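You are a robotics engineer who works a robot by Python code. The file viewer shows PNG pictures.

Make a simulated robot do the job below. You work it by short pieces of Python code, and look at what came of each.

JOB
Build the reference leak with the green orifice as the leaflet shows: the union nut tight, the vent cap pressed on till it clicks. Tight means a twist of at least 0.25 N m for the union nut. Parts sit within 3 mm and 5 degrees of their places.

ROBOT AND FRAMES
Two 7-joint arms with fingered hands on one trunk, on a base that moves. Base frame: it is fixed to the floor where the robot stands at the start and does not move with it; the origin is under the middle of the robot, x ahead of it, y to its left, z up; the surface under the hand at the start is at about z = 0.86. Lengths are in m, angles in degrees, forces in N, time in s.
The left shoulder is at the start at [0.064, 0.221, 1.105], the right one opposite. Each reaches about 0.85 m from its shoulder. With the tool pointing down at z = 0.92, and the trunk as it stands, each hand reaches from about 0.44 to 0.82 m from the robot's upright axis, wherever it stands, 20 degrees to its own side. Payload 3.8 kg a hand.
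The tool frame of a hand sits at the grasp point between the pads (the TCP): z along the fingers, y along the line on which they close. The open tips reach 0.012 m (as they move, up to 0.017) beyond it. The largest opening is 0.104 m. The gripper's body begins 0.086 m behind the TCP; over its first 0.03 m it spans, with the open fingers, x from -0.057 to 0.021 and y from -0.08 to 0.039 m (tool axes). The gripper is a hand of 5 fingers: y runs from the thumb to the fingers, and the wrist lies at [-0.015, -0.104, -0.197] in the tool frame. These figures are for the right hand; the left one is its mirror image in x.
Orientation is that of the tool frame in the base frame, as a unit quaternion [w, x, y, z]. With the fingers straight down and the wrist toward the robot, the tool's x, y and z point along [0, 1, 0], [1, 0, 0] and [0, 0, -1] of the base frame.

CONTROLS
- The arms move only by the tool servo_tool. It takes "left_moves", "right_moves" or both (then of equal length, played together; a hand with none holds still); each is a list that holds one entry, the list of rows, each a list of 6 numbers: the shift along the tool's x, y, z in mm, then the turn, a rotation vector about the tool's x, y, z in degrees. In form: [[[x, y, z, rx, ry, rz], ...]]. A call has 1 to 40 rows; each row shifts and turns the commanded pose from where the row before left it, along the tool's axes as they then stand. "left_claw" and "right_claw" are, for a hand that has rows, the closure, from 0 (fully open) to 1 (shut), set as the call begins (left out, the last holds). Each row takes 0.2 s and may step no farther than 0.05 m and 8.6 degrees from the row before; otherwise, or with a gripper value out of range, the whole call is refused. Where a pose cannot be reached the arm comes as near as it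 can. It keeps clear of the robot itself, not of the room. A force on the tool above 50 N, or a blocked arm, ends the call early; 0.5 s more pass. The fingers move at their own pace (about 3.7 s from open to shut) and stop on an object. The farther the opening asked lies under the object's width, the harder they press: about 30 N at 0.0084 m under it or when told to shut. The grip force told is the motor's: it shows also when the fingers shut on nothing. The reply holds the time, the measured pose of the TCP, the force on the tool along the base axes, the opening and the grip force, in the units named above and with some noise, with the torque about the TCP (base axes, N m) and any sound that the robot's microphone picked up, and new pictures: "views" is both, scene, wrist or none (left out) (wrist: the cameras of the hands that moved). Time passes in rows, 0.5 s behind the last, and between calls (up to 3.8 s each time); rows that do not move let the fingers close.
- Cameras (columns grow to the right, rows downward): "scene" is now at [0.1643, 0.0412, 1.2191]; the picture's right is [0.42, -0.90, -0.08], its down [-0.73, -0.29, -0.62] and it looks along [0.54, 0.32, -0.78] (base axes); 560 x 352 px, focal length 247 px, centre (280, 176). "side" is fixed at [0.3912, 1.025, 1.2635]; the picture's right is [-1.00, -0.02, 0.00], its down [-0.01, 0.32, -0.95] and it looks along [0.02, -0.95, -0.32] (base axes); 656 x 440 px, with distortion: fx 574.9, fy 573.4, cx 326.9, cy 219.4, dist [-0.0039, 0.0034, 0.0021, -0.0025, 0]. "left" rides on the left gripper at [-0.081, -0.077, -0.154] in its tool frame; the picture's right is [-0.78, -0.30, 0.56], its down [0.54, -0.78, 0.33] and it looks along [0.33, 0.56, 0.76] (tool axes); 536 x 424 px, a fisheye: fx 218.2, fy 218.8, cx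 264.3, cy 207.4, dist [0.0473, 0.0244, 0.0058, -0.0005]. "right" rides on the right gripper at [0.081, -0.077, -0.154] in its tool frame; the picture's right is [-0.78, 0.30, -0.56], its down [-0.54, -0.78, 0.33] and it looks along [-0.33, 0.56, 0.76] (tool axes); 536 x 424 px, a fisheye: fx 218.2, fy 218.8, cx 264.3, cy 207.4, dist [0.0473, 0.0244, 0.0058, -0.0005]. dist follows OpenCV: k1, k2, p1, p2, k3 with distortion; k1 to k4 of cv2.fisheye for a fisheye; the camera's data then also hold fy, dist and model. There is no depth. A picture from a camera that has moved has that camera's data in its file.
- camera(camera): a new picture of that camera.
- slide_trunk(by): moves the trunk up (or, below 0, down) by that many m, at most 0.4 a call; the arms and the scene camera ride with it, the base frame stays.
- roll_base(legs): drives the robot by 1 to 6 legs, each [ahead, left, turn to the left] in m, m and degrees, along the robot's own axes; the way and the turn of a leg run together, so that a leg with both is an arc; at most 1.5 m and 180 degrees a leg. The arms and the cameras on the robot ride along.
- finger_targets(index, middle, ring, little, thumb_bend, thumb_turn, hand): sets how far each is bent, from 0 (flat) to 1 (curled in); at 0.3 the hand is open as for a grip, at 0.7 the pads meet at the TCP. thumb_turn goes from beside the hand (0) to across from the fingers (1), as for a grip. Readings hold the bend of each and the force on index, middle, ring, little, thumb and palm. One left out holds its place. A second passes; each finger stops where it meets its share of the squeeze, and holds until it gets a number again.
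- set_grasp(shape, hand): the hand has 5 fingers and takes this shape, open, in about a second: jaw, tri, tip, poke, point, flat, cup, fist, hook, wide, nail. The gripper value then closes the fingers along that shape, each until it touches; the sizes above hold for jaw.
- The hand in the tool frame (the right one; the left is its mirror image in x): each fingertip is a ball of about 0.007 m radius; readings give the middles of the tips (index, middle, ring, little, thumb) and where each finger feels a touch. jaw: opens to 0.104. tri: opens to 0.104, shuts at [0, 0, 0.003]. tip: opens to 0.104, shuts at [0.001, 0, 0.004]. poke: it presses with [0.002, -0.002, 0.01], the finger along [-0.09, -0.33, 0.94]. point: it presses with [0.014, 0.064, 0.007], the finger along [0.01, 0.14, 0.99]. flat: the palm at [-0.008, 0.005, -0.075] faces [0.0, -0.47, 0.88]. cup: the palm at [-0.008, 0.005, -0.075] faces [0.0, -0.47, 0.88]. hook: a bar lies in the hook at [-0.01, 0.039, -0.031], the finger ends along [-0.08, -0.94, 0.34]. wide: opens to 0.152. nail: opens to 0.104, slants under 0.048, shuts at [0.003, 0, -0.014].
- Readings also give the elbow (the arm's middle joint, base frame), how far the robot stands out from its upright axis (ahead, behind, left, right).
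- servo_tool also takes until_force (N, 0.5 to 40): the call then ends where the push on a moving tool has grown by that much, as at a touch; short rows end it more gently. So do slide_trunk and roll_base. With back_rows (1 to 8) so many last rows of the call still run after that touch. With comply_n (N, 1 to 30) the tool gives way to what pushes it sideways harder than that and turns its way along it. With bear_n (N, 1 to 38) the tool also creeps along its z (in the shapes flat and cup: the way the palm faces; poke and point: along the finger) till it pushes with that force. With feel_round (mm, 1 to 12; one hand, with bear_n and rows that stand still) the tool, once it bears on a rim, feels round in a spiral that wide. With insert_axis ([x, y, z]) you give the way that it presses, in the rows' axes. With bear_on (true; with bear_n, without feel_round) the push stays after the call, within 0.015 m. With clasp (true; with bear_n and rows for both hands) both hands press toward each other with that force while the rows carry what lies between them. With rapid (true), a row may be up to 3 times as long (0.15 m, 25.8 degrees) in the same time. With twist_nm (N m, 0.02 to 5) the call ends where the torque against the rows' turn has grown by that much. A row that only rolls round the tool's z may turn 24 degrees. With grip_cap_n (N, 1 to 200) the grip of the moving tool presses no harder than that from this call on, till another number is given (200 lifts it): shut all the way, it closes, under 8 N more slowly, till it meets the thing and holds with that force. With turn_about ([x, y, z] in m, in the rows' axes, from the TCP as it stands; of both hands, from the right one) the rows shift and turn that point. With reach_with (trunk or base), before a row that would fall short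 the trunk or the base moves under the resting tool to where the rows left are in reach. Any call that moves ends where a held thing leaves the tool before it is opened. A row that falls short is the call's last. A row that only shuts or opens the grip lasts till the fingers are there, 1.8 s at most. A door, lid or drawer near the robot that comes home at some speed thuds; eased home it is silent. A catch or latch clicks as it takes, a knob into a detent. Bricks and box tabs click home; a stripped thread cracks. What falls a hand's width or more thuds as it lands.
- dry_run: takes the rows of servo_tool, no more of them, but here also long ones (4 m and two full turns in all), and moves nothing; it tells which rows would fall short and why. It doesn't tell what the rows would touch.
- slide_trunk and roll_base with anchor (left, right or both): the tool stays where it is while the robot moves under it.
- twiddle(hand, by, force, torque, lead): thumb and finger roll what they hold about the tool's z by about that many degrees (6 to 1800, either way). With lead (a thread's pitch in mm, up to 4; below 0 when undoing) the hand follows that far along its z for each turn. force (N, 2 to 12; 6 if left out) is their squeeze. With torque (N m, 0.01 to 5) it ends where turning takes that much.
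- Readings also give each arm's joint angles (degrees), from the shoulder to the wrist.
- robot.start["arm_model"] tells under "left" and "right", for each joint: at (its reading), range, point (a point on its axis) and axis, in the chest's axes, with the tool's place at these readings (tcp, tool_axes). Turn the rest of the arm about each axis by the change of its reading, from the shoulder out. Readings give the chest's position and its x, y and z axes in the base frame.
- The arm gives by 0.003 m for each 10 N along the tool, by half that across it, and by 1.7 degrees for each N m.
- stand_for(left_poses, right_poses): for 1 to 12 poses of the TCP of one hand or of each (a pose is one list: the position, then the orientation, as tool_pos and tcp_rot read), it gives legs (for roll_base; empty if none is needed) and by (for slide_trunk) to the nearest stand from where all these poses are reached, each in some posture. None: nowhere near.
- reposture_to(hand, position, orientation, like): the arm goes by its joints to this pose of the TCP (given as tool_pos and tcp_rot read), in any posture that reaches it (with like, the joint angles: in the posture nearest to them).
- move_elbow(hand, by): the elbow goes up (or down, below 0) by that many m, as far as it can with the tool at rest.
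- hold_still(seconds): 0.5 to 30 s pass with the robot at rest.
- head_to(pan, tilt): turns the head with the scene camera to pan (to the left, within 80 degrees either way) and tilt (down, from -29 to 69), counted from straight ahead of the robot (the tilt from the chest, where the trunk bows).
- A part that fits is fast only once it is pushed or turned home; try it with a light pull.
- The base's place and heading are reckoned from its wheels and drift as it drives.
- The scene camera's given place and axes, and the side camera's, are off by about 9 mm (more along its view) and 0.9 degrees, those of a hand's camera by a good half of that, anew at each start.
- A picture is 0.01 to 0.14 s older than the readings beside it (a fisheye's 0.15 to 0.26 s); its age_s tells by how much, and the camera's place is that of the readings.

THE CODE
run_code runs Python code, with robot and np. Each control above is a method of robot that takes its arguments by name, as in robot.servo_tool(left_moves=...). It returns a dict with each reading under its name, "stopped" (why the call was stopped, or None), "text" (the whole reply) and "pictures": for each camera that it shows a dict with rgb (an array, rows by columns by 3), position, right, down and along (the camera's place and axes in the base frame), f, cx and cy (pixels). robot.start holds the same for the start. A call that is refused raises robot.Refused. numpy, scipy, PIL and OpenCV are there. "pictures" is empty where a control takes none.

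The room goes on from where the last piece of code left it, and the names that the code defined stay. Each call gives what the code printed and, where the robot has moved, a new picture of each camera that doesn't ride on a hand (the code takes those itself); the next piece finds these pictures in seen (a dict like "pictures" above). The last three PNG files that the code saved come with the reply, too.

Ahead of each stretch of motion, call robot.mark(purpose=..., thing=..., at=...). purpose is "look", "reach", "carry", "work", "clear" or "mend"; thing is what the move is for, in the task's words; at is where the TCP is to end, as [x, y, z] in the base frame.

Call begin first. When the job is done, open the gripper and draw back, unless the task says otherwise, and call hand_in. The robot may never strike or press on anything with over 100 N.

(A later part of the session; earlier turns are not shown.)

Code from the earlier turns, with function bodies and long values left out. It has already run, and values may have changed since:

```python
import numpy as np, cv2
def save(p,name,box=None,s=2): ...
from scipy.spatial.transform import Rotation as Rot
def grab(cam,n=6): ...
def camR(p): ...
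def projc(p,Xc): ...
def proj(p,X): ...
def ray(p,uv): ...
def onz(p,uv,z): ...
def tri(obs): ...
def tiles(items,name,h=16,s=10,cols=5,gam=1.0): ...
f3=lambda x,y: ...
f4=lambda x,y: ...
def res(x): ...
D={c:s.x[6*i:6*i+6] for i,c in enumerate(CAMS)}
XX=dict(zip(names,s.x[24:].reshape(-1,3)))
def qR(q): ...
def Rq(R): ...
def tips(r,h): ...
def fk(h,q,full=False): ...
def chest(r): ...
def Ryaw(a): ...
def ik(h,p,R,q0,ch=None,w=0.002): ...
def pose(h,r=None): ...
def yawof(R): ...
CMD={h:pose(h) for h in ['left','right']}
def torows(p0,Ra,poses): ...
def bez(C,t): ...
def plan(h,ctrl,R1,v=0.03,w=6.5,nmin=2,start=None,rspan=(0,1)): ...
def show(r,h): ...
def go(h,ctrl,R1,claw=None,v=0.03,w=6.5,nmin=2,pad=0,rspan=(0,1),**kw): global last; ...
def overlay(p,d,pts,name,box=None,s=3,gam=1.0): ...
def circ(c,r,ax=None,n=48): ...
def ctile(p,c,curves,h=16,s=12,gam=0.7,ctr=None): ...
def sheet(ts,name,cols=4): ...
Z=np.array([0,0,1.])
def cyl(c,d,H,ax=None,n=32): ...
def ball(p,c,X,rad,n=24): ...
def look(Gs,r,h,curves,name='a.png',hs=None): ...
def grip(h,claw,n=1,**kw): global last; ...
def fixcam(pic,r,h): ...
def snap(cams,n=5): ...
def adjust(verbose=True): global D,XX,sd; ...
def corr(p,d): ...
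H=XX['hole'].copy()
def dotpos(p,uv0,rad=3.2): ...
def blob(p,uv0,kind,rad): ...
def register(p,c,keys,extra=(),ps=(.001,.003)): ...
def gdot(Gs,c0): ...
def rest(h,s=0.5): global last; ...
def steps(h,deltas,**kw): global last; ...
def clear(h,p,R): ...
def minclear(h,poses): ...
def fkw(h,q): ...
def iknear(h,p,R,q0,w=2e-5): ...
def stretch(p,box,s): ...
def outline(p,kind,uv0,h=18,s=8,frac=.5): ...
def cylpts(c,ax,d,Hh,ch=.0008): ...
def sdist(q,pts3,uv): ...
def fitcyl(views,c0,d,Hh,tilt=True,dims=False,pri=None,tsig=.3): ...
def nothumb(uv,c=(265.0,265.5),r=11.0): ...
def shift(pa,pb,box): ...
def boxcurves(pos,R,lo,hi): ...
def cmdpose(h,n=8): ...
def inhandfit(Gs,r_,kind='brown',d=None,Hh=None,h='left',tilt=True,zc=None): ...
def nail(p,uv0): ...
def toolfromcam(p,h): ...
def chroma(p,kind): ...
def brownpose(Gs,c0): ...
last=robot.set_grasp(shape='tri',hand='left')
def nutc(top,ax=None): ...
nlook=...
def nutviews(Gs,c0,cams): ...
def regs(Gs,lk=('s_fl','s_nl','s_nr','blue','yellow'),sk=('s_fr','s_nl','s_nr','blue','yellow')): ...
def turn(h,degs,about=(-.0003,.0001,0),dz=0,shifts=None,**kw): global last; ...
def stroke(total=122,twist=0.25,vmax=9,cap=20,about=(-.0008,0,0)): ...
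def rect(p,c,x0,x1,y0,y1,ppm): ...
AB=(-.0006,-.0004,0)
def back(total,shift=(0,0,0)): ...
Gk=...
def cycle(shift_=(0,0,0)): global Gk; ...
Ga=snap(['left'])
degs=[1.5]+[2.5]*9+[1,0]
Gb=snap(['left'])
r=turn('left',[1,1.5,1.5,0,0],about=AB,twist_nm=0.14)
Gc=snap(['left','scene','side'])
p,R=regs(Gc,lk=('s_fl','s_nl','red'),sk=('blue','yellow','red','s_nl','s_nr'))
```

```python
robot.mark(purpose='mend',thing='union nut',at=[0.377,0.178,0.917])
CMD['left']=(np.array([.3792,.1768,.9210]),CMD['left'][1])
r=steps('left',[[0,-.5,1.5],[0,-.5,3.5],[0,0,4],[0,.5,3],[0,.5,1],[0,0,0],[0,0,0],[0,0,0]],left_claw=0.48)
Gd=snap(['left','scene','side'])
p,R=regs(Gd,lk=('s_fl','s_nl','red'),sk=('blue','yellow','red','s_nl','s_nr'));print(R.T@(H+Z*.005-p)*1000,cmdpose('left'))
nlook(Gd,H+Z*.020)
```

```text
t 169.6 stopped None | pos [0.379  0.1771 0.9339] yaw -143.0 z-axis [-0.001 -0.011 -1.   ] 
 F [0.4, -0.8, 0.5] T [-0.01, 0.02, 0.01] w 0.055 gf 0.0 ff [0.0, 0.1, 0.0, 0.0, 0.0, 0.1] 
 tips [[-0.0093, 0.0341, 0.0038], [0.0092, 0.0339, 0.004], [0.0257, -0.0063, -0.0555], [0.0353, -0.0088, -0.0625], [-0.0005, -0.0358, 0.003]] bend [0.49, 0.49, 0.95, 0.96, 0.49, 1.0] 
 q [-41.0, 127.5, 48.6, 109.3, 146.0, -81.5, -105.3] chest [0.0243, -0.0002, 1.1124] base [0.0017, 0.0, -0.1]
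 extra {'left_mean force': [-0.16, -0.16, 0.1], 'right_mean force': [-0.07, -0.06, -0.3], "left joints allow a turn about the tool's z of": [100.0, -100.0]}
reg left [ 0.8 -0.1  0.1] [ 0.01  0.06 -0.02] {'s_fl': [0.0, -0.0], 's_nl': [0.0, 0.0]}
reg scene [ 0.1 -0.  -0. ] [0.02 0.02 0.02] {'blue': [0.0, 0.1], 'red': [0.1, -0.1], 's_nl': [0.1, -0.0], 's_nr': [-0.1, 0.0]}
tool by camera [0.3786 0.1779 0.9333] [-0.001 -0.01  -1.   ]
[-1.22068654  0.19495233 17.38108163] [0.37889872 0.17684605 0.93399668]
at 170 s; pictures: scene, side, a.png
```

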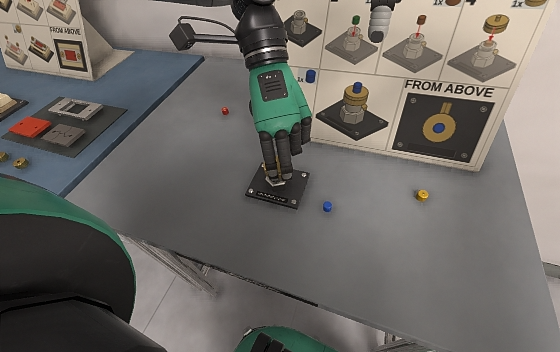

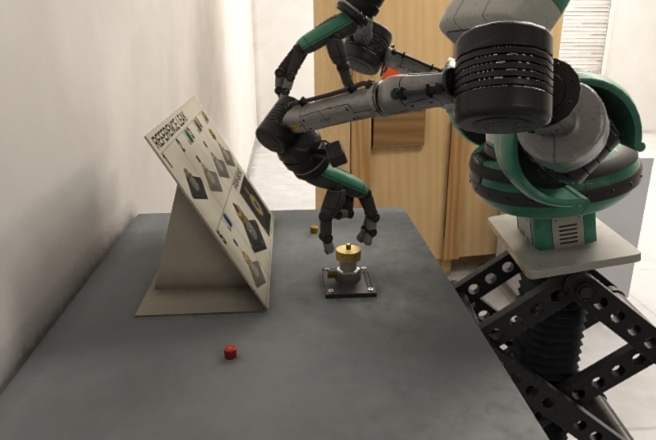

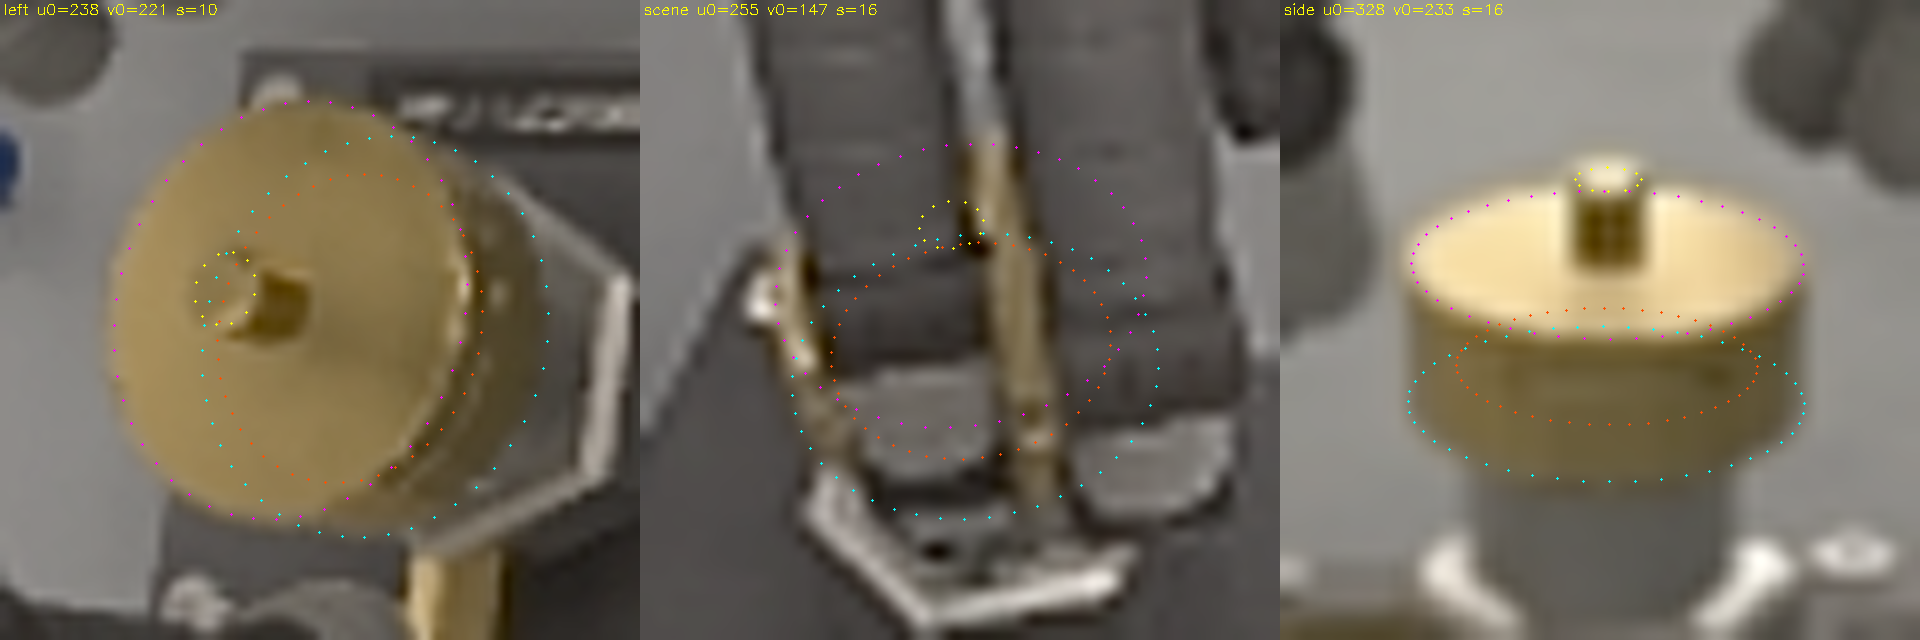

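```python
dv=CMD['left'][1]@np.array([-1.5,.5,0])
r=steps('left',[dv/2+[0,0,-3],dv/2+[0,0,-5.5],[0,0,-5],[0,0,-2.5]])
r=grip('left',1.0,n=3,grip_cap_n=26)
robot.mark(purpose='work',thing='union nut',at=[0.377,0.178,0.917])
r=turn('left',[.7]*4+[0,0],about=(.0003,-.0003,0),twist_nm=0.29)
```

```text
t 170.8 stopped None | pos [0.3773 0.1775 0.9186] yaw -143.0 z-axis [-0.001 -0.011 -1.   ] 
 F [-0.4, 0.6, 0.3] T [0.0, 0.07, 0.04] w 0.055 gf 0.1 ff [0.0, 0.1, 0.1, 0.0, 0.1, 0.1] 
 tips [[-0.0093, 0.0341, 0.0038], [0.0092, 0.0339, 0.004], [0.0257, -0.0063, -0.0555], [0.0353, -0.0088, -0.0625], [-0.0005, -0.0358, 0.003]] bend [0.49, 0.49, 0.95, 0.96, 0.49, 1.0] 
 q [-42.4, 127.3, 47.7, 109.9, 144.7, -79.8, -106.1] chest [0.0242, -0.0001, 1.1124] base [0.0017, 0.0, -0.1]
 extra {"left joints allow a turn about the tool's z of": [100.0, -100.0]}
t 172.8 stopped None | pos [0.3773 0.1776 0.9184] yaw -142.9 z-axis [-0.001 -0.011 -1.   ] 
 F [-1.5, 0.0, 0.4] T [0.02, 0.0, 0.07] w 0.0293 gf 26.1 ff [12.3, 11.4, 0.0, 0.0, 24.0, 0.1] 
 tips [[-0.0099, 0.0226, 0.0046], [0.0083, 0.0217, 0.0032], [0.025, -0.0073, -0.063], [0.0356, -0.0071, -0.0677], [-0.0015, -0.0247, 0.0037]] bend [0.59, 0.59, 1.0, 1.0, 0.57, 1.0] 
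 q [-42.4, 127.3, 47.7, 109.9, 144.7, -79.7, -106.0] chest [0.0243, -0.0, 1.1124] base [0.0017, 0.0, -0.1]
 extra {'left_mean force': [-0.18, 0.07, -0.02], 'left_touch': [[-0.0086, 0.019, 0.0043], [0.0078, 0.0178, 0.0026], None, None, [0.0002, -0.02, 0.0034]], 'right_mean force': [0.03, -0.06, 0.11], "left joints allow a turn about the tool's z of": [100.0, -100.0]}
t 174.1 stopped None | pos [0.3776 0.1772 0.9182] yaw -145.4 z-axis [ 0.001 -0.007 -1.   ] 
 F [-1.5, 0.0, 0.2] T [0.02, 0.05, 0.15] w 0.0293 gf 25.9 ff [13.4, 12.0, 0.0, 0.1, 25.5, 0.1] 
 tips [[-0.0099, 0.0226, 0.0046], [0.0102, 0.0217, 0.0026], [0.0254, -0.0042, -0.0645], [0.0374, -0.0063, -0.0708], [-0.0028, -0.0238, 0.0031]] bend [0.58, 0.59, 1.0, 1.0, 0.56, 1.0] 
 q [-42.9, 128.2, 48.2, 109.4, 144.5, -80.8, -107.8] chest [0.0241, -0.0001, 1.1124] base [0.0017, 0.0, -0.1]
 extra {'left_mean force': [-0.95, 0.32, 0.65], 'left_touch': [[-0.009, 0.0182, 0.0038], [0.0083, 0.0174, 0.0027], None, None, [-0.0012, -0.0202, 0.0027]], 'right_mean force': [-0.19, 0.04, -0.12], "left joints allow a turn about the tool's z of": [100.0, -100.0]}
at 174 s; pictures: scene, side
```

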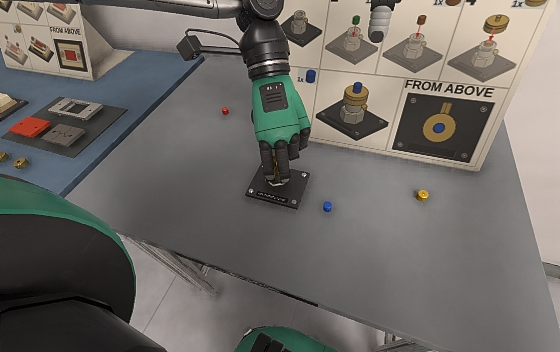

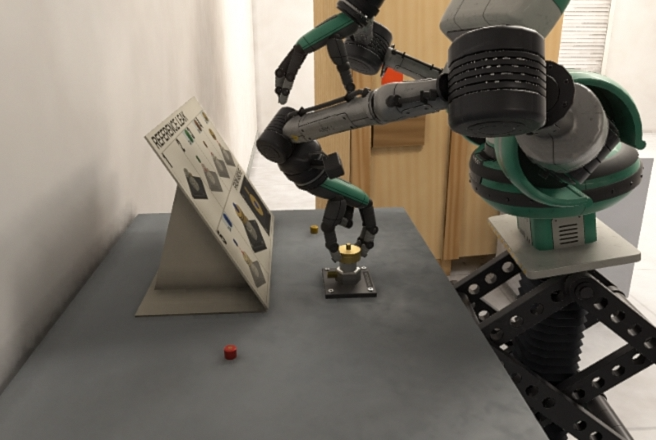

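```python
r=turn('left',[.8]*5+[0],about=(.0003,-.0003,0),twist_nm=0.19)
```

```text
t 175.5 stopped None | pos [0.3788 0.1767 0.9187] yaw -149.9 z-axis [-0.002 -0.008 -1.   ] 
 F [0.1, -1.3, 0.5] T [0.01, 0.04, 0.15] w 0.0281 gf 25.4 ff [14.2, 13.4, 0.0, 0.0, 23.9, 0.1] 
 tips [[-0.0082, 0.0231, 0.0044], [0.0079, 0.0221, 0.0031], [0.0254, -0.0042, -0.0645], [0.0374, -0.0063, -0.0708], [0.0022, -0.0231, 0.0023]] bend [0.58, 0.59, 1.0, 1.0, 0.58, 1.0] 
 q [-43.8, 129.8, 48.9, 108.3, 144.4, -82.9, -110.8] chest [0.0248, -0.0007, 1.1122] base [0.0017, -0.0001, -0.1]
 extra {'left_touch': [[-0.0075, 0.0185, 0.0035], [0.0073, 0.017, 0.0034], None, None, [0.0007, -0.0194, 0.0019]], "left joints allow a turn about the tool's z of": [90.0, -100.0]}
at 176 s; pictures: scene, side
```

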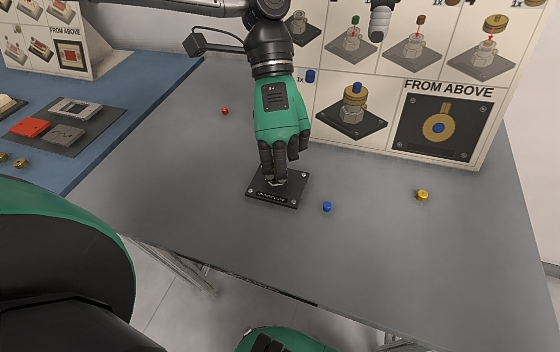

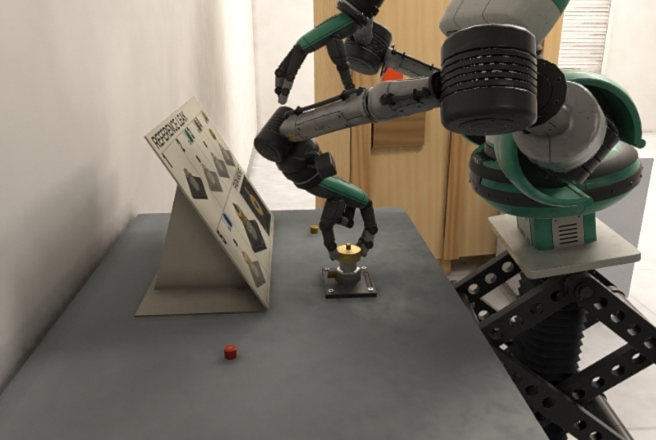

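```python
Ge=snap(['left','scene','side'],10)
p,R=regs(Ge,lk=('s_fl','s_nl','red'),sk=('blue','yellow','red','s_nl','s_nr'));print(R.T@(H+Z*.005-p)*1000,cmdpose('left'))
bx2=(215,205,305,295)
sheet([stretch(g_['left'],bx2,7) for g_ in (Ga,Gb,Ge)]+[stretch(g_['side'],(326,228,371,273),14) for g_ in (Gc,Gd,Ge)],'a.png',3)
print(last['text'][:700])
```

```text
reg left [ 1.9 -0.7  0.6] [ 0.02  0.04 -0.2 ] {'s_fl': [0.2, -0.1], 's_nl': [-0.1, 0.1]}
reg scene [ 0.1 -0.   0. ] [0.01 0.02 0.01] {'blue': [0.0, 0.1], 'red': [0.1, -0.1], 's_nl': [0.2, 0.0], 's_nr': [-0.2, -0.1]}
tool by camera [0.3776 0.1781 0.9173] [-0.005 -0.006 -1.   ]
[-0.31388414 -0.31743479  1.37056133] [0.37773019 0.17782032 0.91816168]
time_s: 175.5
left_tool_pos: [0.3788, 0.1767, 0.9187]
left_tcp_rot: [0.004, 0.866, -0.499, 0.001]
left_force: [0.1, -1.3, 0.5]
left_wrist_torque: [0.01, 0.04, 0.15]
left_gripper_width: 0.0281
left_finger_force: 25.4
left_shape: tri
left_bend: [0.58, 0.59, 1.0, 1.0, 0.58, 1.0]
left_finger forces: [14.2, 13.4, 0.0, 0.0, 23.9, 0.1]
left_fingertips: [[-0.0082, 0.0231, 0.0044], [0.0079, 0.0221, 0.0031], [0.0254, -0.0042, -0.0645], [0.0374, -0.0063, -0.0708], [0.0022, -0.0231, 0.0023]]
left_touch: [[-0.0075, 0.0185, 0.0035], [0.0073, 0.017, 0.0034], -, -, [0.0007, -0.0194, 0.0019]]
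left_joint angles: [-43.8, 129.8, 48.9, 108.3, 144.4, -82.9, -110.8]
left_elbow: [0.2428, 0.4317, 1.2026]
right_tool_
at 176 s; pictures: scene, side, a.png
```

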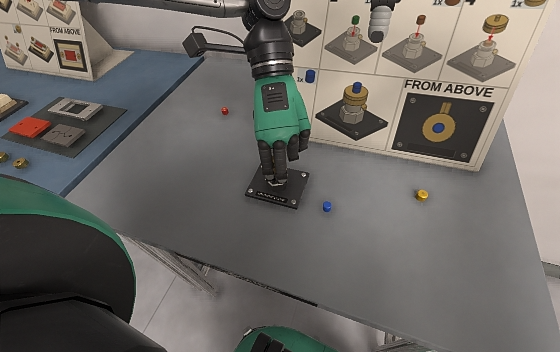

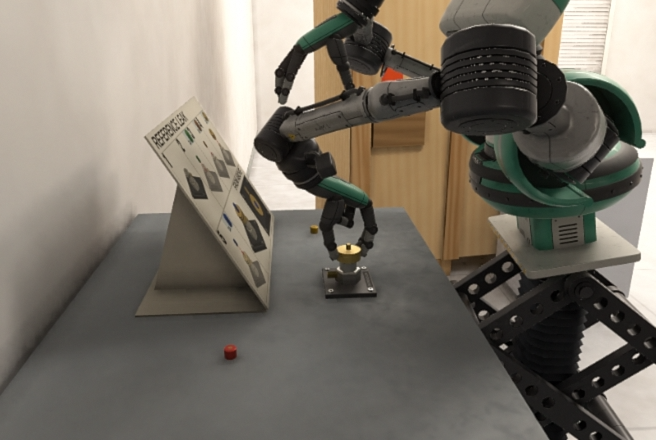

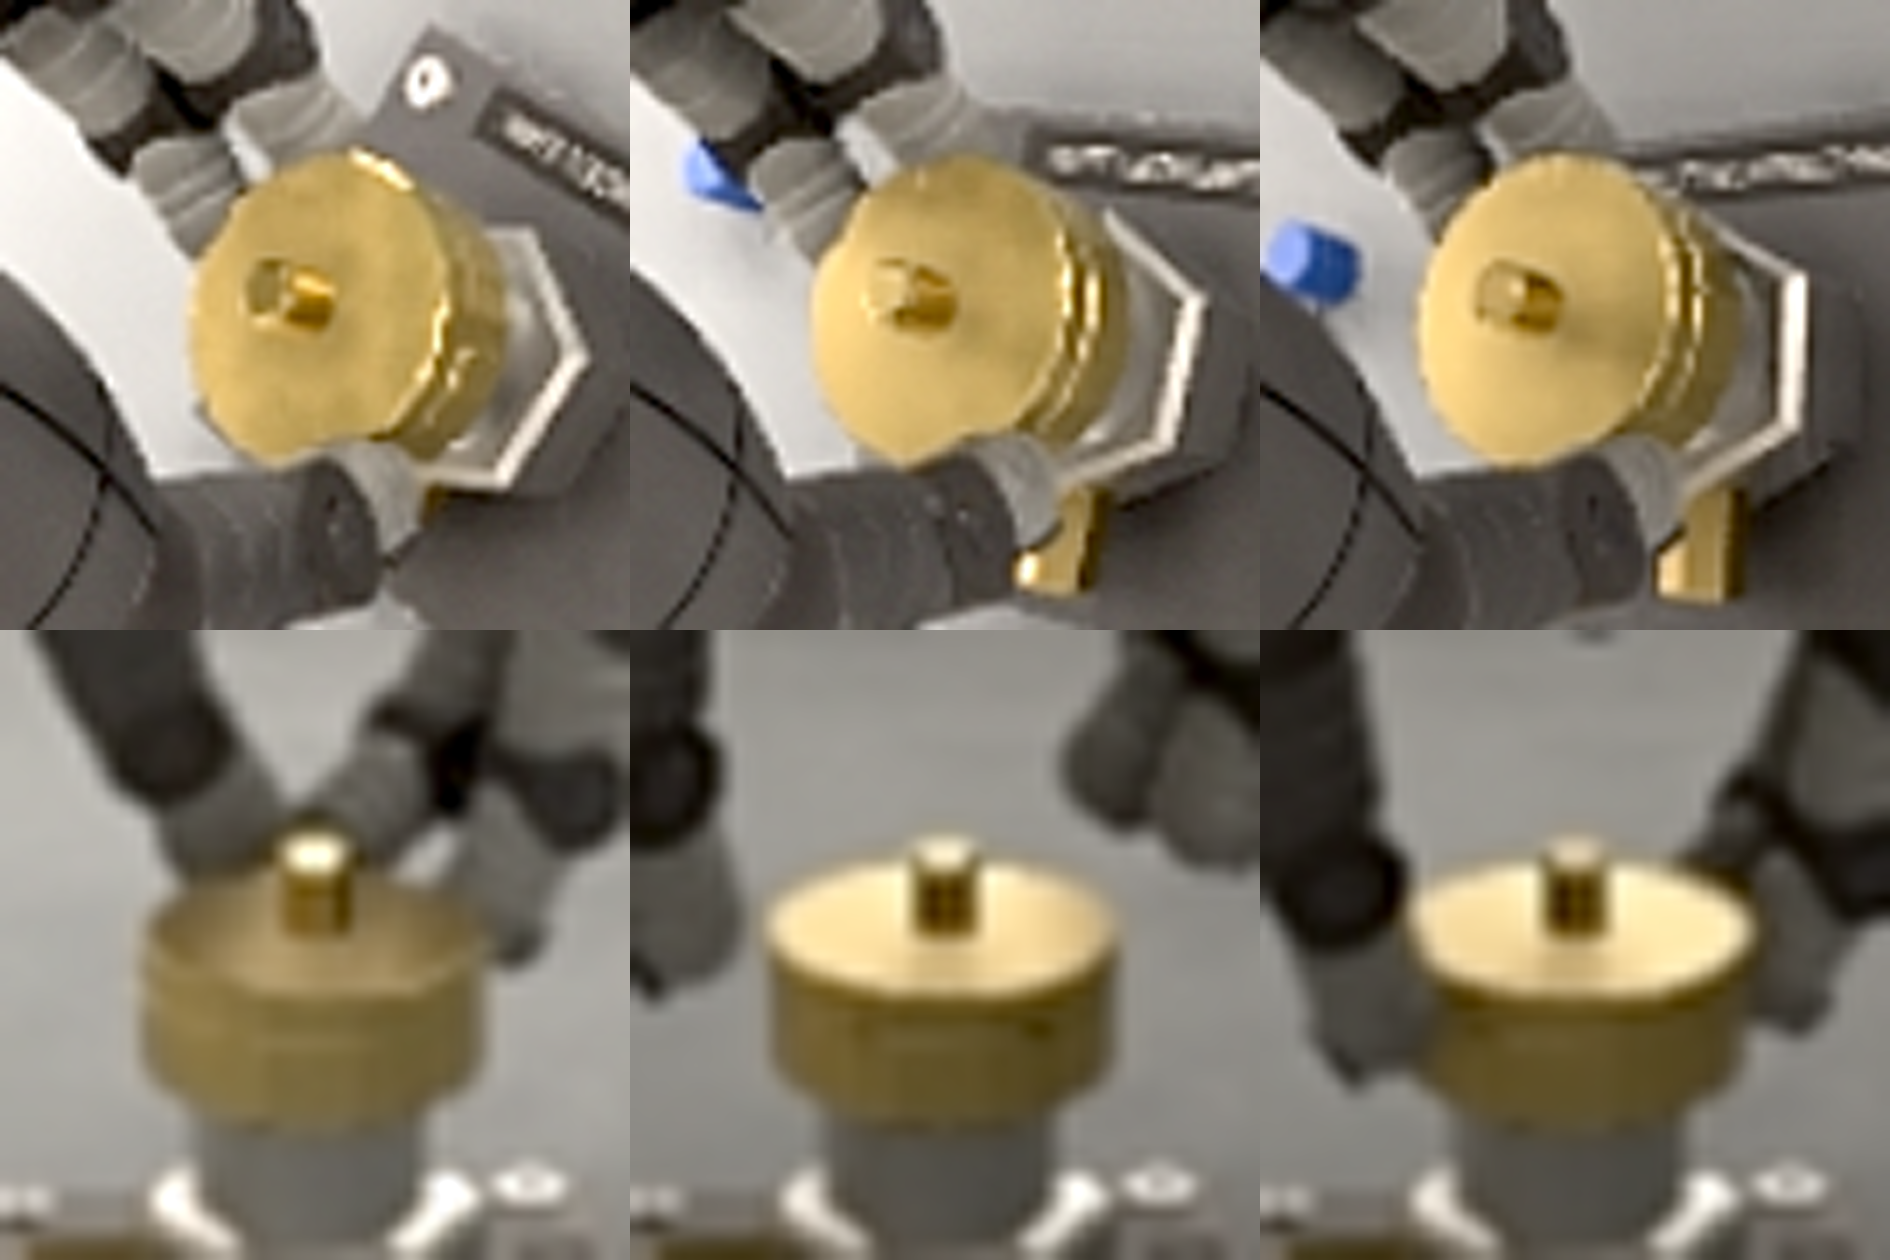

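```python
r=turn('left',[1.5]+[2.5]*10+[1.5,0],about=(-.0002,-.0003,0),dz=1.5,twist_nm=0.18)
Gf=snap(['left','side'])
sheet([stretch(g_['left'],bx2,7) for g_ in (Gb,Ge,Gf)],'a.png',3)
```

```text
t 177.9 stopped stopped in row 6 (left hand): the torque grew by the amount asked; the commanded pose is now the measured one | pos [0.3773 0.1757 0.9188] yaw -160.1 z-axis [-0.    -0.014 -1.   ] 
 F [1.3, -2.6, 0.5] T [-0.05, 0.01, 0.23] w 0.0284 gf 26.0 ff [14.5, 13.3, 0.0, 0.0, 24.6, 0.0] 
 tips [[-0.0082, 0.0231, 0.0044], [0.0085, 0.0196, 0.0024], [0.0254, -0.0042, -0.0645], [0.0374, -0.0063, -0.0708], [-0.0026, -0.0244, 0.0032]] bend [0.57, 0.6, 1.0, 1.0, 0.56, 1.0] 
 q [-45.4, 133.0, 50.7, 107.0, 143.2, -86.8, -117.8] chest [0.0248, -0.0003, 1.1122] base [0.0017, 0.0001, -0.1]
 extra {'left_touch': [[-0.0081, 0.0195, 0.0045], [0.007, 0.0159, 0.0039], None, None, [-0.0008, -0.0185, 0.0032]], "left joints allow a turn about the tool's z of": [80.0, -110.0], 'stopped in row 6 (left hand)': 'the torque grew by the amount asked; the commanded pose is now the measured one'}
at 178 s; pictures: scene, side, a.png
```

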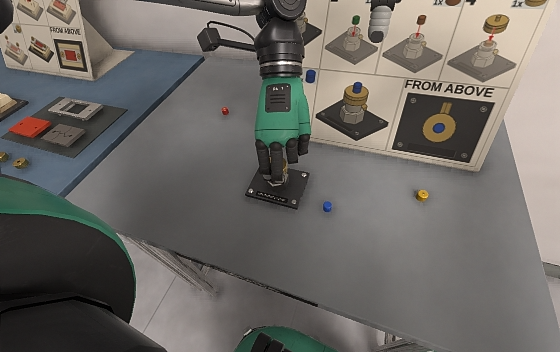

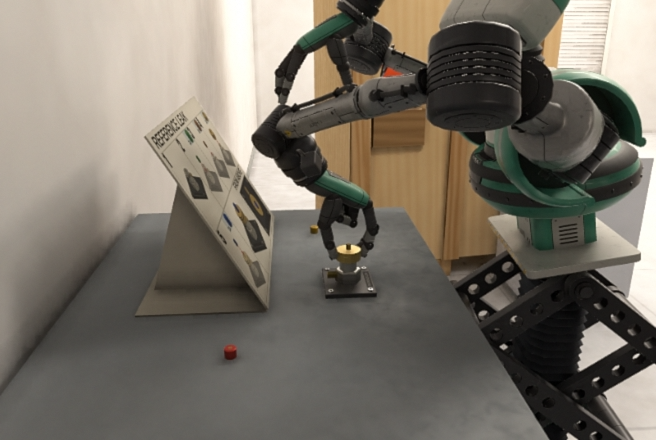

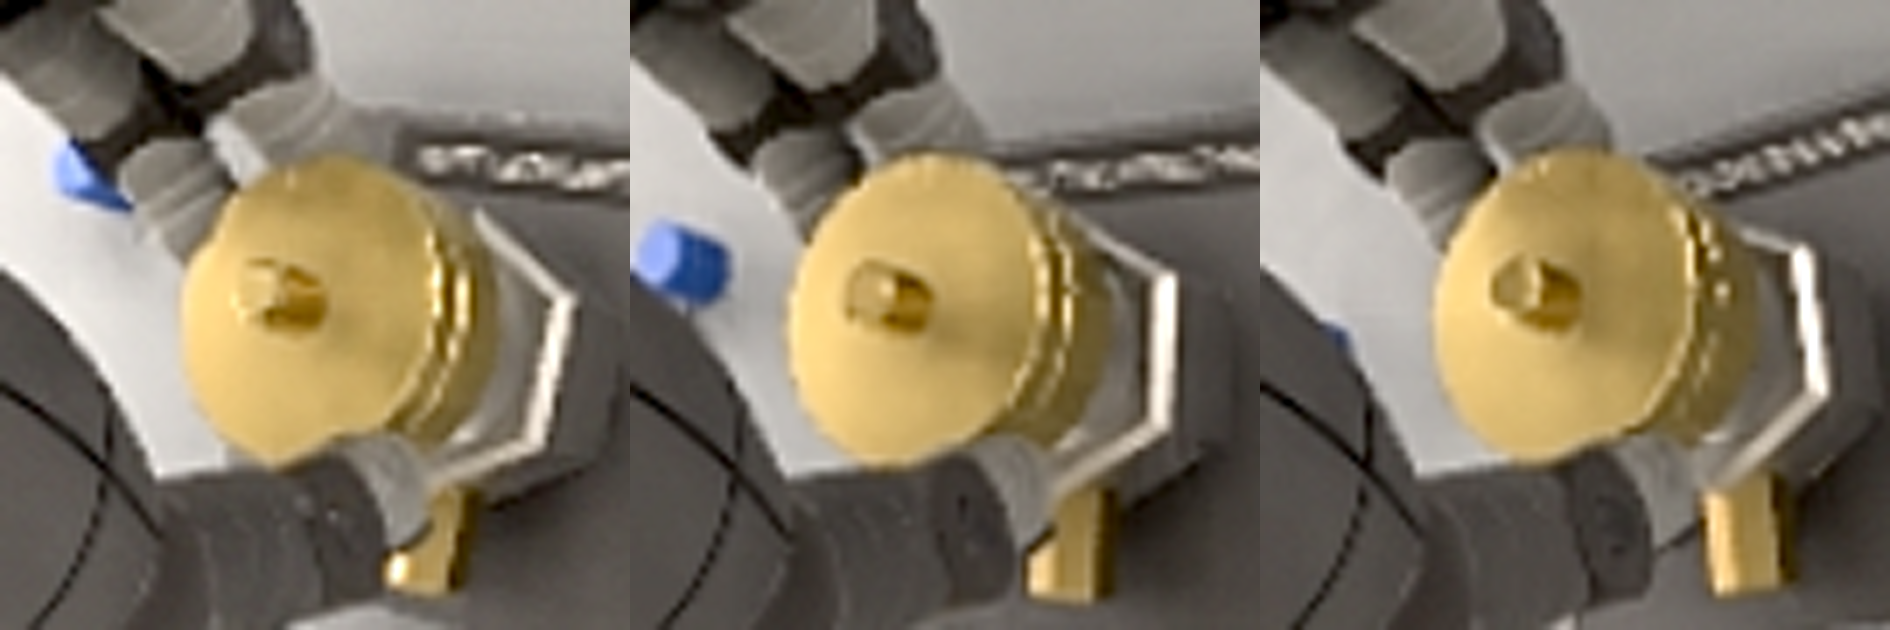

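```python
r=turn('left',[1.5]+[2.5]*6+[0],about=(-.0006,-.0003,0),dz=1.5,twist_nm=0.13)
Gg=snap(['left','side'])
sheet([stretch(g_['left'],bx2,7) for g_ in (Ge,Gf,Gg)],'a.png',3)
```

```text
t 179.1 stopped stopped in row 4 (left hand): the torque grew by the amount asked; the commanded pose is now the measured one | pos [0.3789 0.1732 0.9181] yaw -163.3 z-axis [-0.003 -0.018 -1.   ] 
 F [1.1, -3.1, 0.7] T [0.02, 0.03, 0.29] w 0.0279 gf 26.4 ff [15.4, 13.1, 0.0, 0.1, 25.1, 0.1] 
 tips [[-0.0082, 0.0234, 0.0035], [0.0085, 0.0196, 0.0024], [0.0254, -0.0042, -0.0645], [0.0374, -0.0063, -0.0708], [-0.0005, -0.0239, 0.0029]] bend [0.57, 0.6, 1.0, 1.0, 0.57, 1.0] 
 q [-46.0, 134.1, 51.3, 106.3, 142.9, -88.2, -120.2] chest [0.0247, -0.0002, 1.1122] base [0.0017, 0.0, -0.1]
 extra {'left_touch': [[-0.0078, 0.02, 0.0039], [0.0055, 0.0159, 0.0046], None, None, [0.0002, -0.0185, 0.0028]], "left joints allow a turn about the tool's z of": [80.0, -120.0], 'stopped in row 4 (left hand)': 'the torque grew by the amount asked; the commanded pose is now the measured one'}
at 179 s; pictures: scene, side, a.png
```

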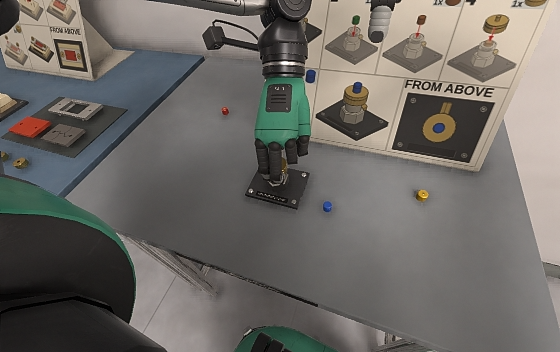

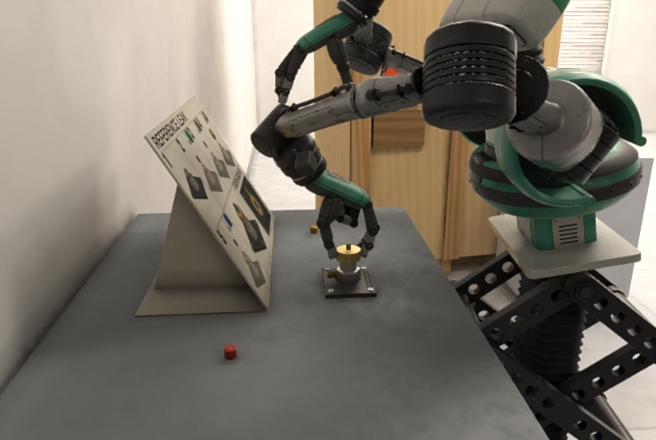

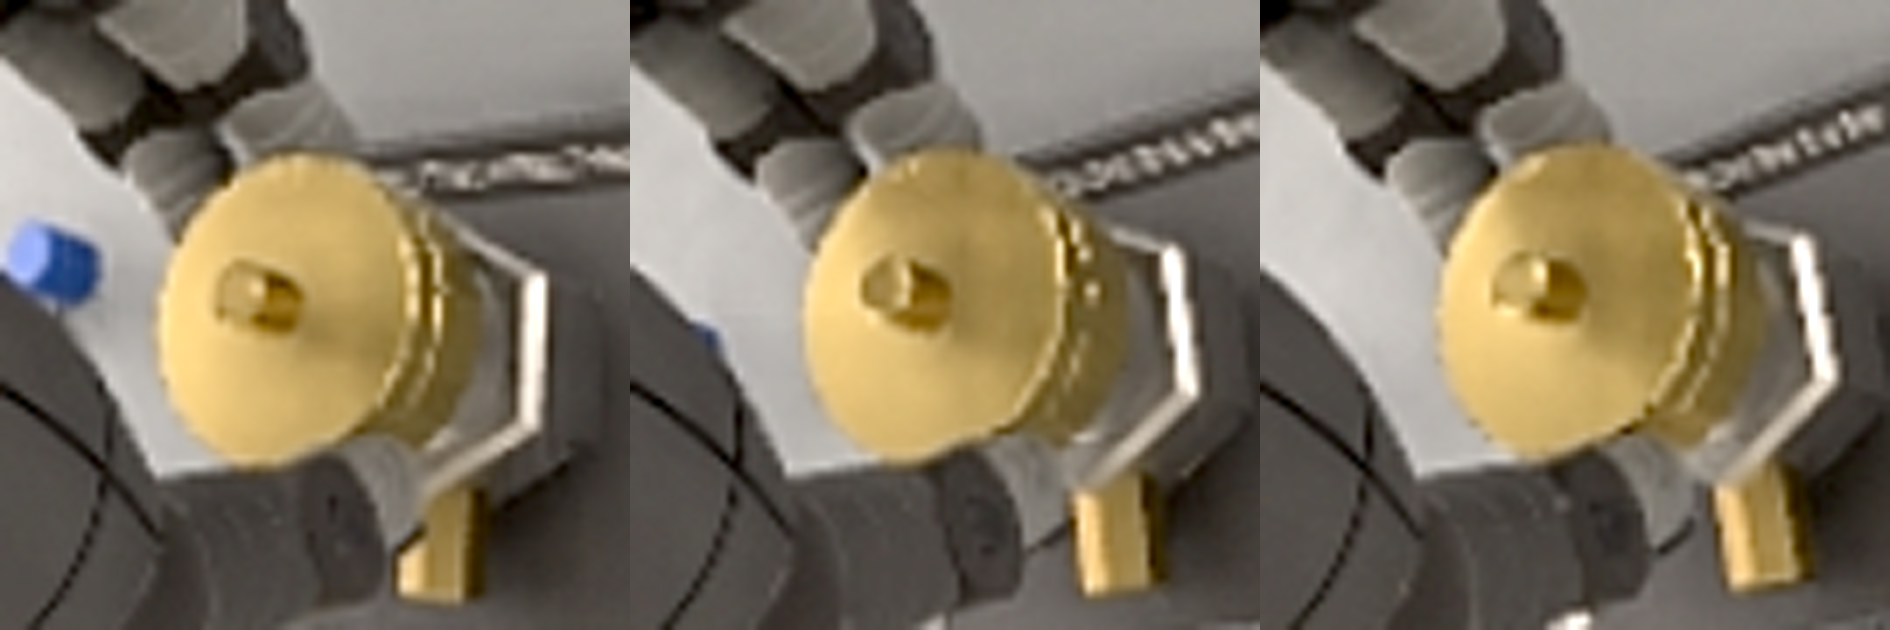

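```python
robot.mark(purpose='clear',thing='union nut',at=[0.377,0.17,0.955])
r=grip('left',0.45)
Gh=snap(['left','scene','side'])
p,R=regs(Gh,lk=('s_fl','s_nl','red'),sk=('blue','yellow','red','s_nl','s_nr'))
Rm=Rot.from_matrix([R,pose('left')[1]]).mean().as_matrix();CMD['left']=(p,Rm);CMD['left']=((p+cmdpose('left'))/2,Rm);print(CMD['left'][0],Rm[:,2])
p0=CMD['left'][0]
r=go('left',[[p0[0],p0[1],.95],[.376,.168,.957]],Ryaw(-145),claw=0.2,v=.015,w=7,rspan=(.2,1))
C=XX['blue'].copy()
robot.mark(purpose='reach',thing='vent cap',at=[float(C[0]),float(C[1]),0.875])
last=robot.set_grasp(shape='tip',hand='left')
ctrl=[[.37,.12,.965],[C[0],C[1],.96],[C[0]+.001,C[1]-.0015,.903]]
rows,poses=plan('left',ctrl,Ryaw(-90),v=.02,w=5.5,rspan=(0,.85))
d=robot.dry_run(left_moves=[rows+[[0,0,30,0,0,0]]])['text'];print(d,len(rows))
if d.startswith('every'):
    r=go('left',ctrl,Ryaw(-90),claw=0.75,v=.02,w=5.5,rspan=(0,.85),pad=2)
    Gi=snap(['left','scene','side'])
    p,R=regs(Gi,lk=('s_fl','s_nl','s_nr','blue','yellow'),sk=('blue','yellow','red','s_nl','s_nr'));print(R.T@(C-p)*1000)
    look(Gi,r,'left',cyl(C,.014,.013))
    overlay(Gi['left'],D['left'],list(XX.values()),'b.png',s=2);
```

```text
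t 180.7 stopped None | pos [0.379  0.1763 0.9176] yaw -163.7 z-axis [-0.002 -0.016 -1.   ] 
 F [-0.3, 0.5, 0.4] T [0.0, -0.03, 0.01] w 0.0581 gf 0.0 ff [0.1, 0.0, 0.0, 0.0, 0.1, 0.0] 
 tips [[-0.0092, 0.0357, 0.0042], [0.009, 0.036, 0.0034], [0.0256, -0.0072, -0.0579], [0.0357, -0.0084, -0.0624], [-0.0002, -0.0369, 0.0028]] bend [0.47, 0.48, 0.96, 0.96, 0.48, 1.0] 
 q [-46.0, 134.1, 51.3, 106.4, 142.7, -88.4, -120.6] chest [0.0244, 0.0006, 1.1126] base [0.0017, 0.0, -0.1]
 extra {'left_mean force': [-0.13, -1.02, 0.33], 'right_mean force': [-0.05, -0.27, -0.03], "left joints allow a turn about the tool's z of": [80.0, -120.0]}
reg left [-0.  -0.2  0.7] [ 0.   -0.03 -0.04] {'s_fl': [0.0, -0.1], 's_nl': [-0.0, 0.1]}
reg scene [ 0. -0. -0.] [0.01 0.01 0.01] {'blue': [0.0, 0.1], 'red': [0.1, -0.1], 's_nl': [0.0, 0.0], 's_nr': [-0.1, -0.1]}
tool by camera [0.3785 0.1759 0.9172] [-0.003 -0.016 -1.   ]
[0.37838533 0.17534726 0.91735146] [-0.0022828  -0.01610688 -0.99986767]
t 182.1 stopped None | pos [0.3753 0.168  0.9582] yaw -144.9 z-axis [-0.001 -0.002 -1.   ] 
 F [0.4, 0.1, 1.1] T [0.0, 0.04, -0.01] w 0.0823 gf 0.2 ff [0.0, 0.1, 0.0, 0.0, 0.1, 0.0] 
 tips [[-0.008, 0.0486, 0.0037], [0.009, 0.0478, 0.0046], [0.0245, -0.0075, -0.056], [0.0357, -0.0084, -0.0624], [-0.0003, -0.05, 0.0026]] bend [0.38, 0.38, 0.95, 0.96, 0.38, 0.98] 
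 q [-39.4, 129.0, 50.8, 109.2, 147.8, -83.9, -104.1] chest [0.0244, 0.0005, 1.1126] base [0.0017, 0.0, -0.1]
 extra {"left joints allow a turn about the tool's z of": [50.0, -100.0]}
every row is in reach
left fingertips at the last pose, as now bent (base frame): [[0.365, 0.019, 0.872], [0.374, 0.081, 0.916], [0.39, 0.084, 0.93], [0.401, 0.085, 0.936], [0.365, 0.136, 0.872]] 16
t 186.8 stopped None | pos [0.3649 0.0776 0.9044] yaw -90.2 z-axis [ 0.002  0.002 -1.   ] 
 F [0.1, -0.9, 0.3] T [0.01, 0.05, 0.02] w 0.0252 gf 0.0 ff [0.1, 0.1, 0.1, 0.0, 0.1, 0.1] 
 tips [[0.0005, 0.019, 0.0041], [0.0092, -0.0041, -0.0476], [0.0248, -0.0072, -0.0544], [0.0366, -0.0085, -0.0606], [0.001, -0.021, 0.0028]] bend [0.6, 0.93, 0.95, 0.96, 0.61, 1.0] 
 q [-31.8, 129.8, 38.6, 129.7, 135.9, -34.1, -48.2] chest [0.0243, 0.0006, 1.1129] base [0.0017, 0.0, -0.1]
 extra {'left_mean force': [0.14, -0.04, 0.05], 'right_mean force': [0.26, -0.09, 0.54], "left joints allow a turn about the tool's z of": [70.0, -20.0]}
reg left [-0.3  1.7  1.1] [-0.02 -0.01 -0.03] {'s_fl': [0.1, 0.0], 's_nl': [-0.1, -0.1], 's_nr': [-0.3, 0.2], 'blue': [0.2, -0.1]}
reg scene [ 0.   0.  -0.1] [ 0.02 -0.01 -0.  ] {'blue': [0.1, 0.0], 'red': [-0.3, -1.6], 's_nl': [0.1, 0.1], 's_nr': [-0.0, 0.1]}
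tool by camera [0.3664 0.0782 0.9032] [ 0.002  0.002 -1.   ]
[-2.50495291 -1.04471042 34.89050992]
at 187 s; pictures: scene, side, a.png, b.png
```

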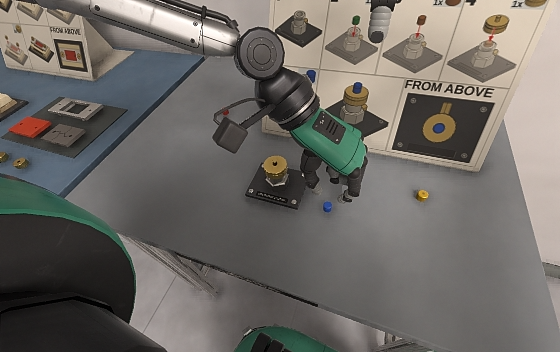

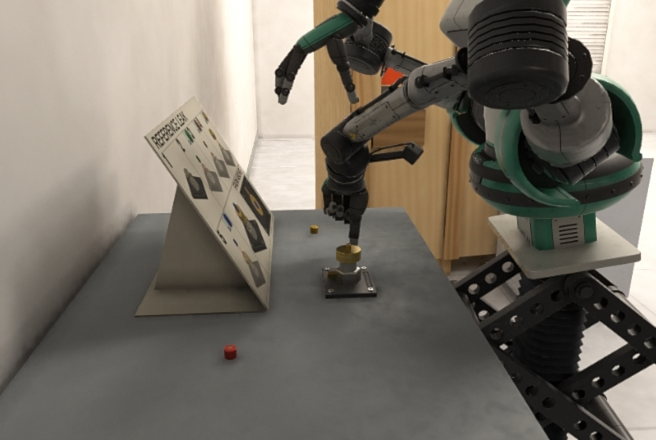

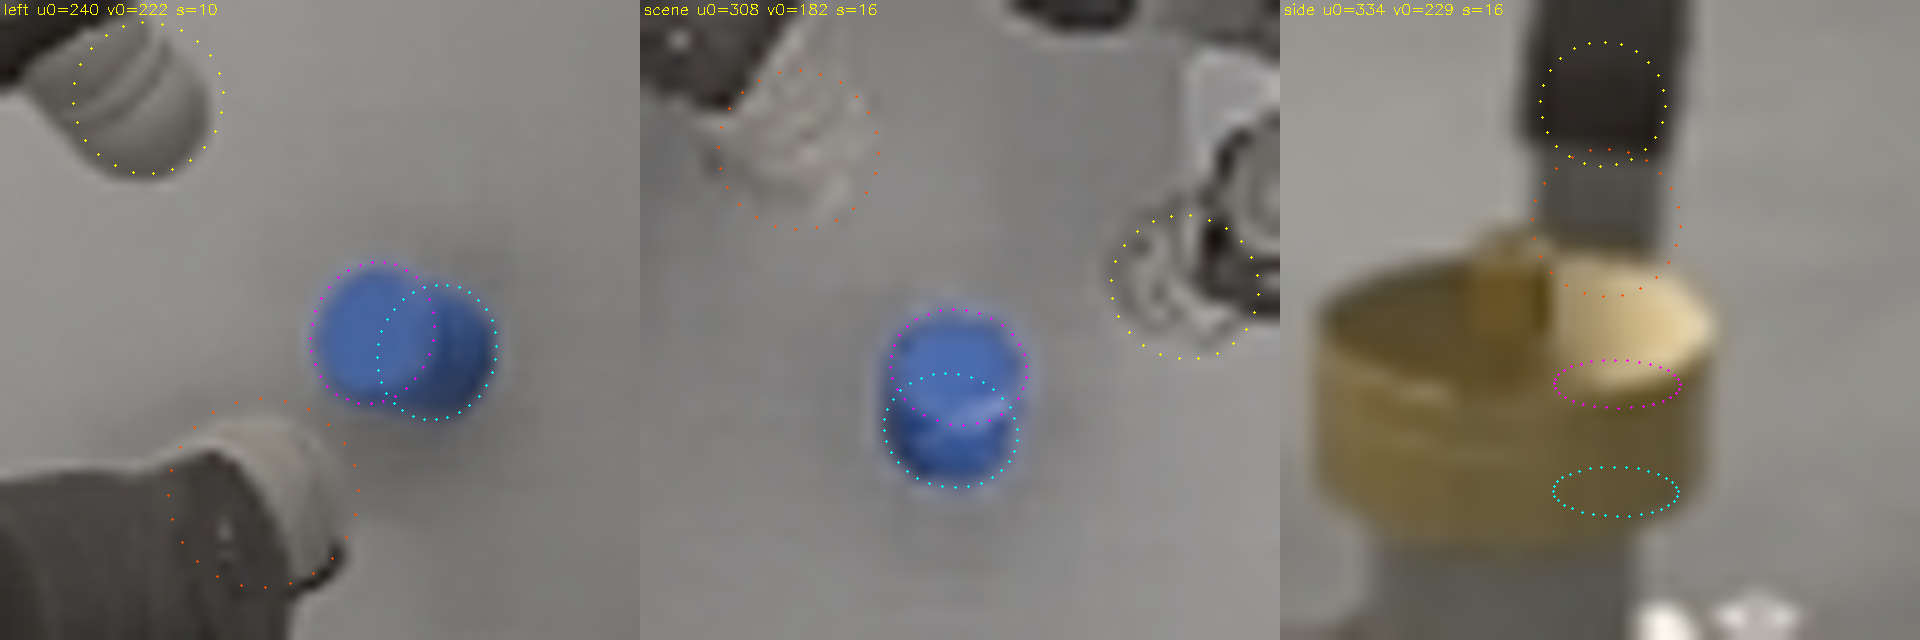

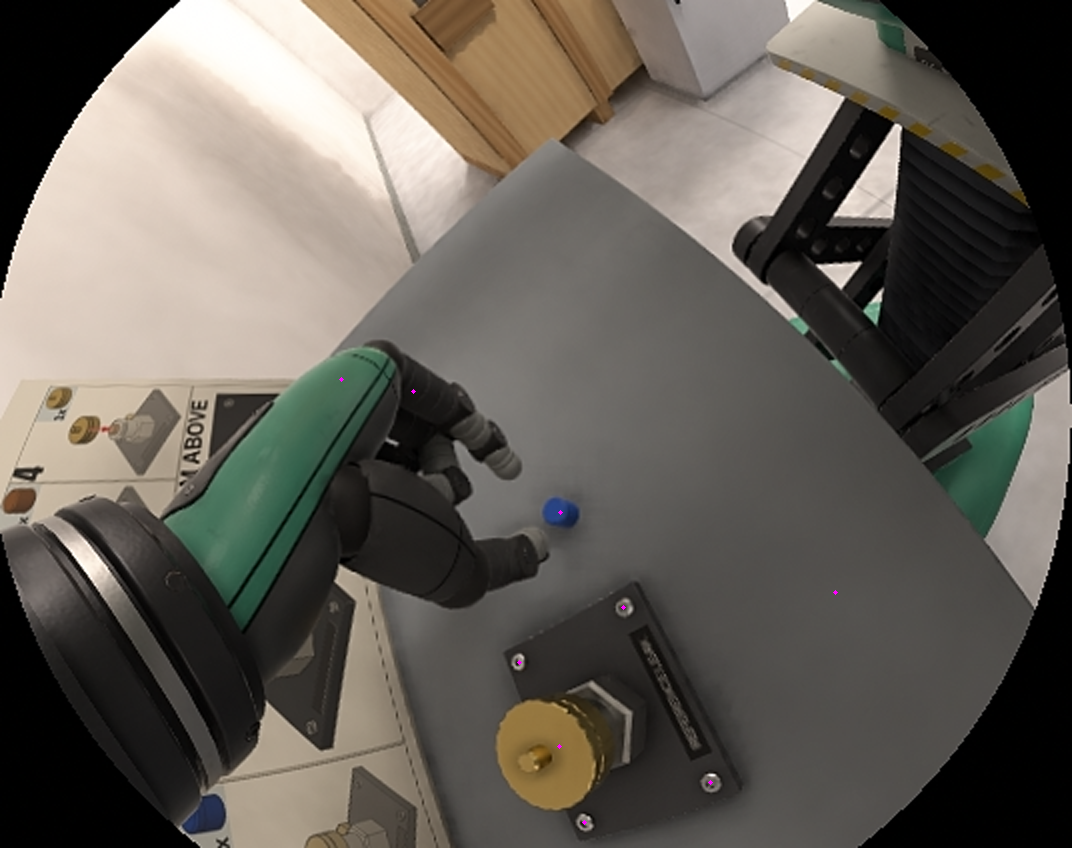

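```python
p0,Rc=CMD['left'];tg=p0+Rc@np.array([-1.5,.7,29.2])/1000
r=go('left',[[tg[0],tg[1],.895],tg],Rc,claw=0.78,v=.009,pad=2)
Gj=snap(['left','scene'])
p,R=regs(Gj,lk=('s_fr','s_nl','s_nr','blue'),sk=('blue','yellow','s_nl','s_nr'));print(R.T@(C-p)*1000,blob(Gj['left'],(263,252),'blue',9))
look(Gj,r,'left',cyl(C,.014,.012))
```

```text
t 188.3 stopped None | pos [0.3625 0.0779 0.875 ] yaw -90.2 z-axis [ 0.002  0.002 -1.   ] 
 F [-0.1, 0.4, 0.3] T [-0.01, 0.0, -0.03] w 0.0202 gf 0.0 ff [0.0, 0.0, 0.0, 0.0, 0.1, 0.0] 
 tips [[-0.0002, 0.018, 0.0043], [0.0099, -0.0043, -0.0484], [0.0248, -0.0072, -0.0544], [0.0351, -0.0075, -0.0624], [-0.0004, -0.0189, 0.0034]] bend [0.61, 0.93, 0.95, 0.96, 0.62, 1.0] 
 q [-35.5, 131.0, 36.8, 129.8, 133.0, -29.9, -48.7] chest [0.0243, 0.0006, 1.1129] base [0.0017, 0.0, -0.1]
 extra {'left_mean force': [0.08, -0.03, -0.52], 'right_mean force': [0.22, 0.04, -0.19], "left joints allow a turn about the tool's z of": [80.0, -20.0]}
reg left [-0.5  1.9  1.4] [ 0.05  0.01 -0.03] {'s_fr': [0.2, -0.2], 's_nl': [0.0, -0.0], 's_nr': [-0.1, 0.2], 'blue': [-0.1, -0.0]}
reg scene [ 0. -0.  0.] [ 0.  0. -0.] {'blue': [-0.0, -0.1], 's_nl': [0.1, 0.1], 's_nr': [-0.0, 0.0]}
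tool by camera [0.3642 0.0783 0.8736] [ 0.001  0.001 -1.   ]
[-0.22647815 -1.05498382  5.32064485] (array([261.59065144, 251.77038616]), np.float64(1.1137571223364942))
at 188 s; pictures: scene, side, a.png
```

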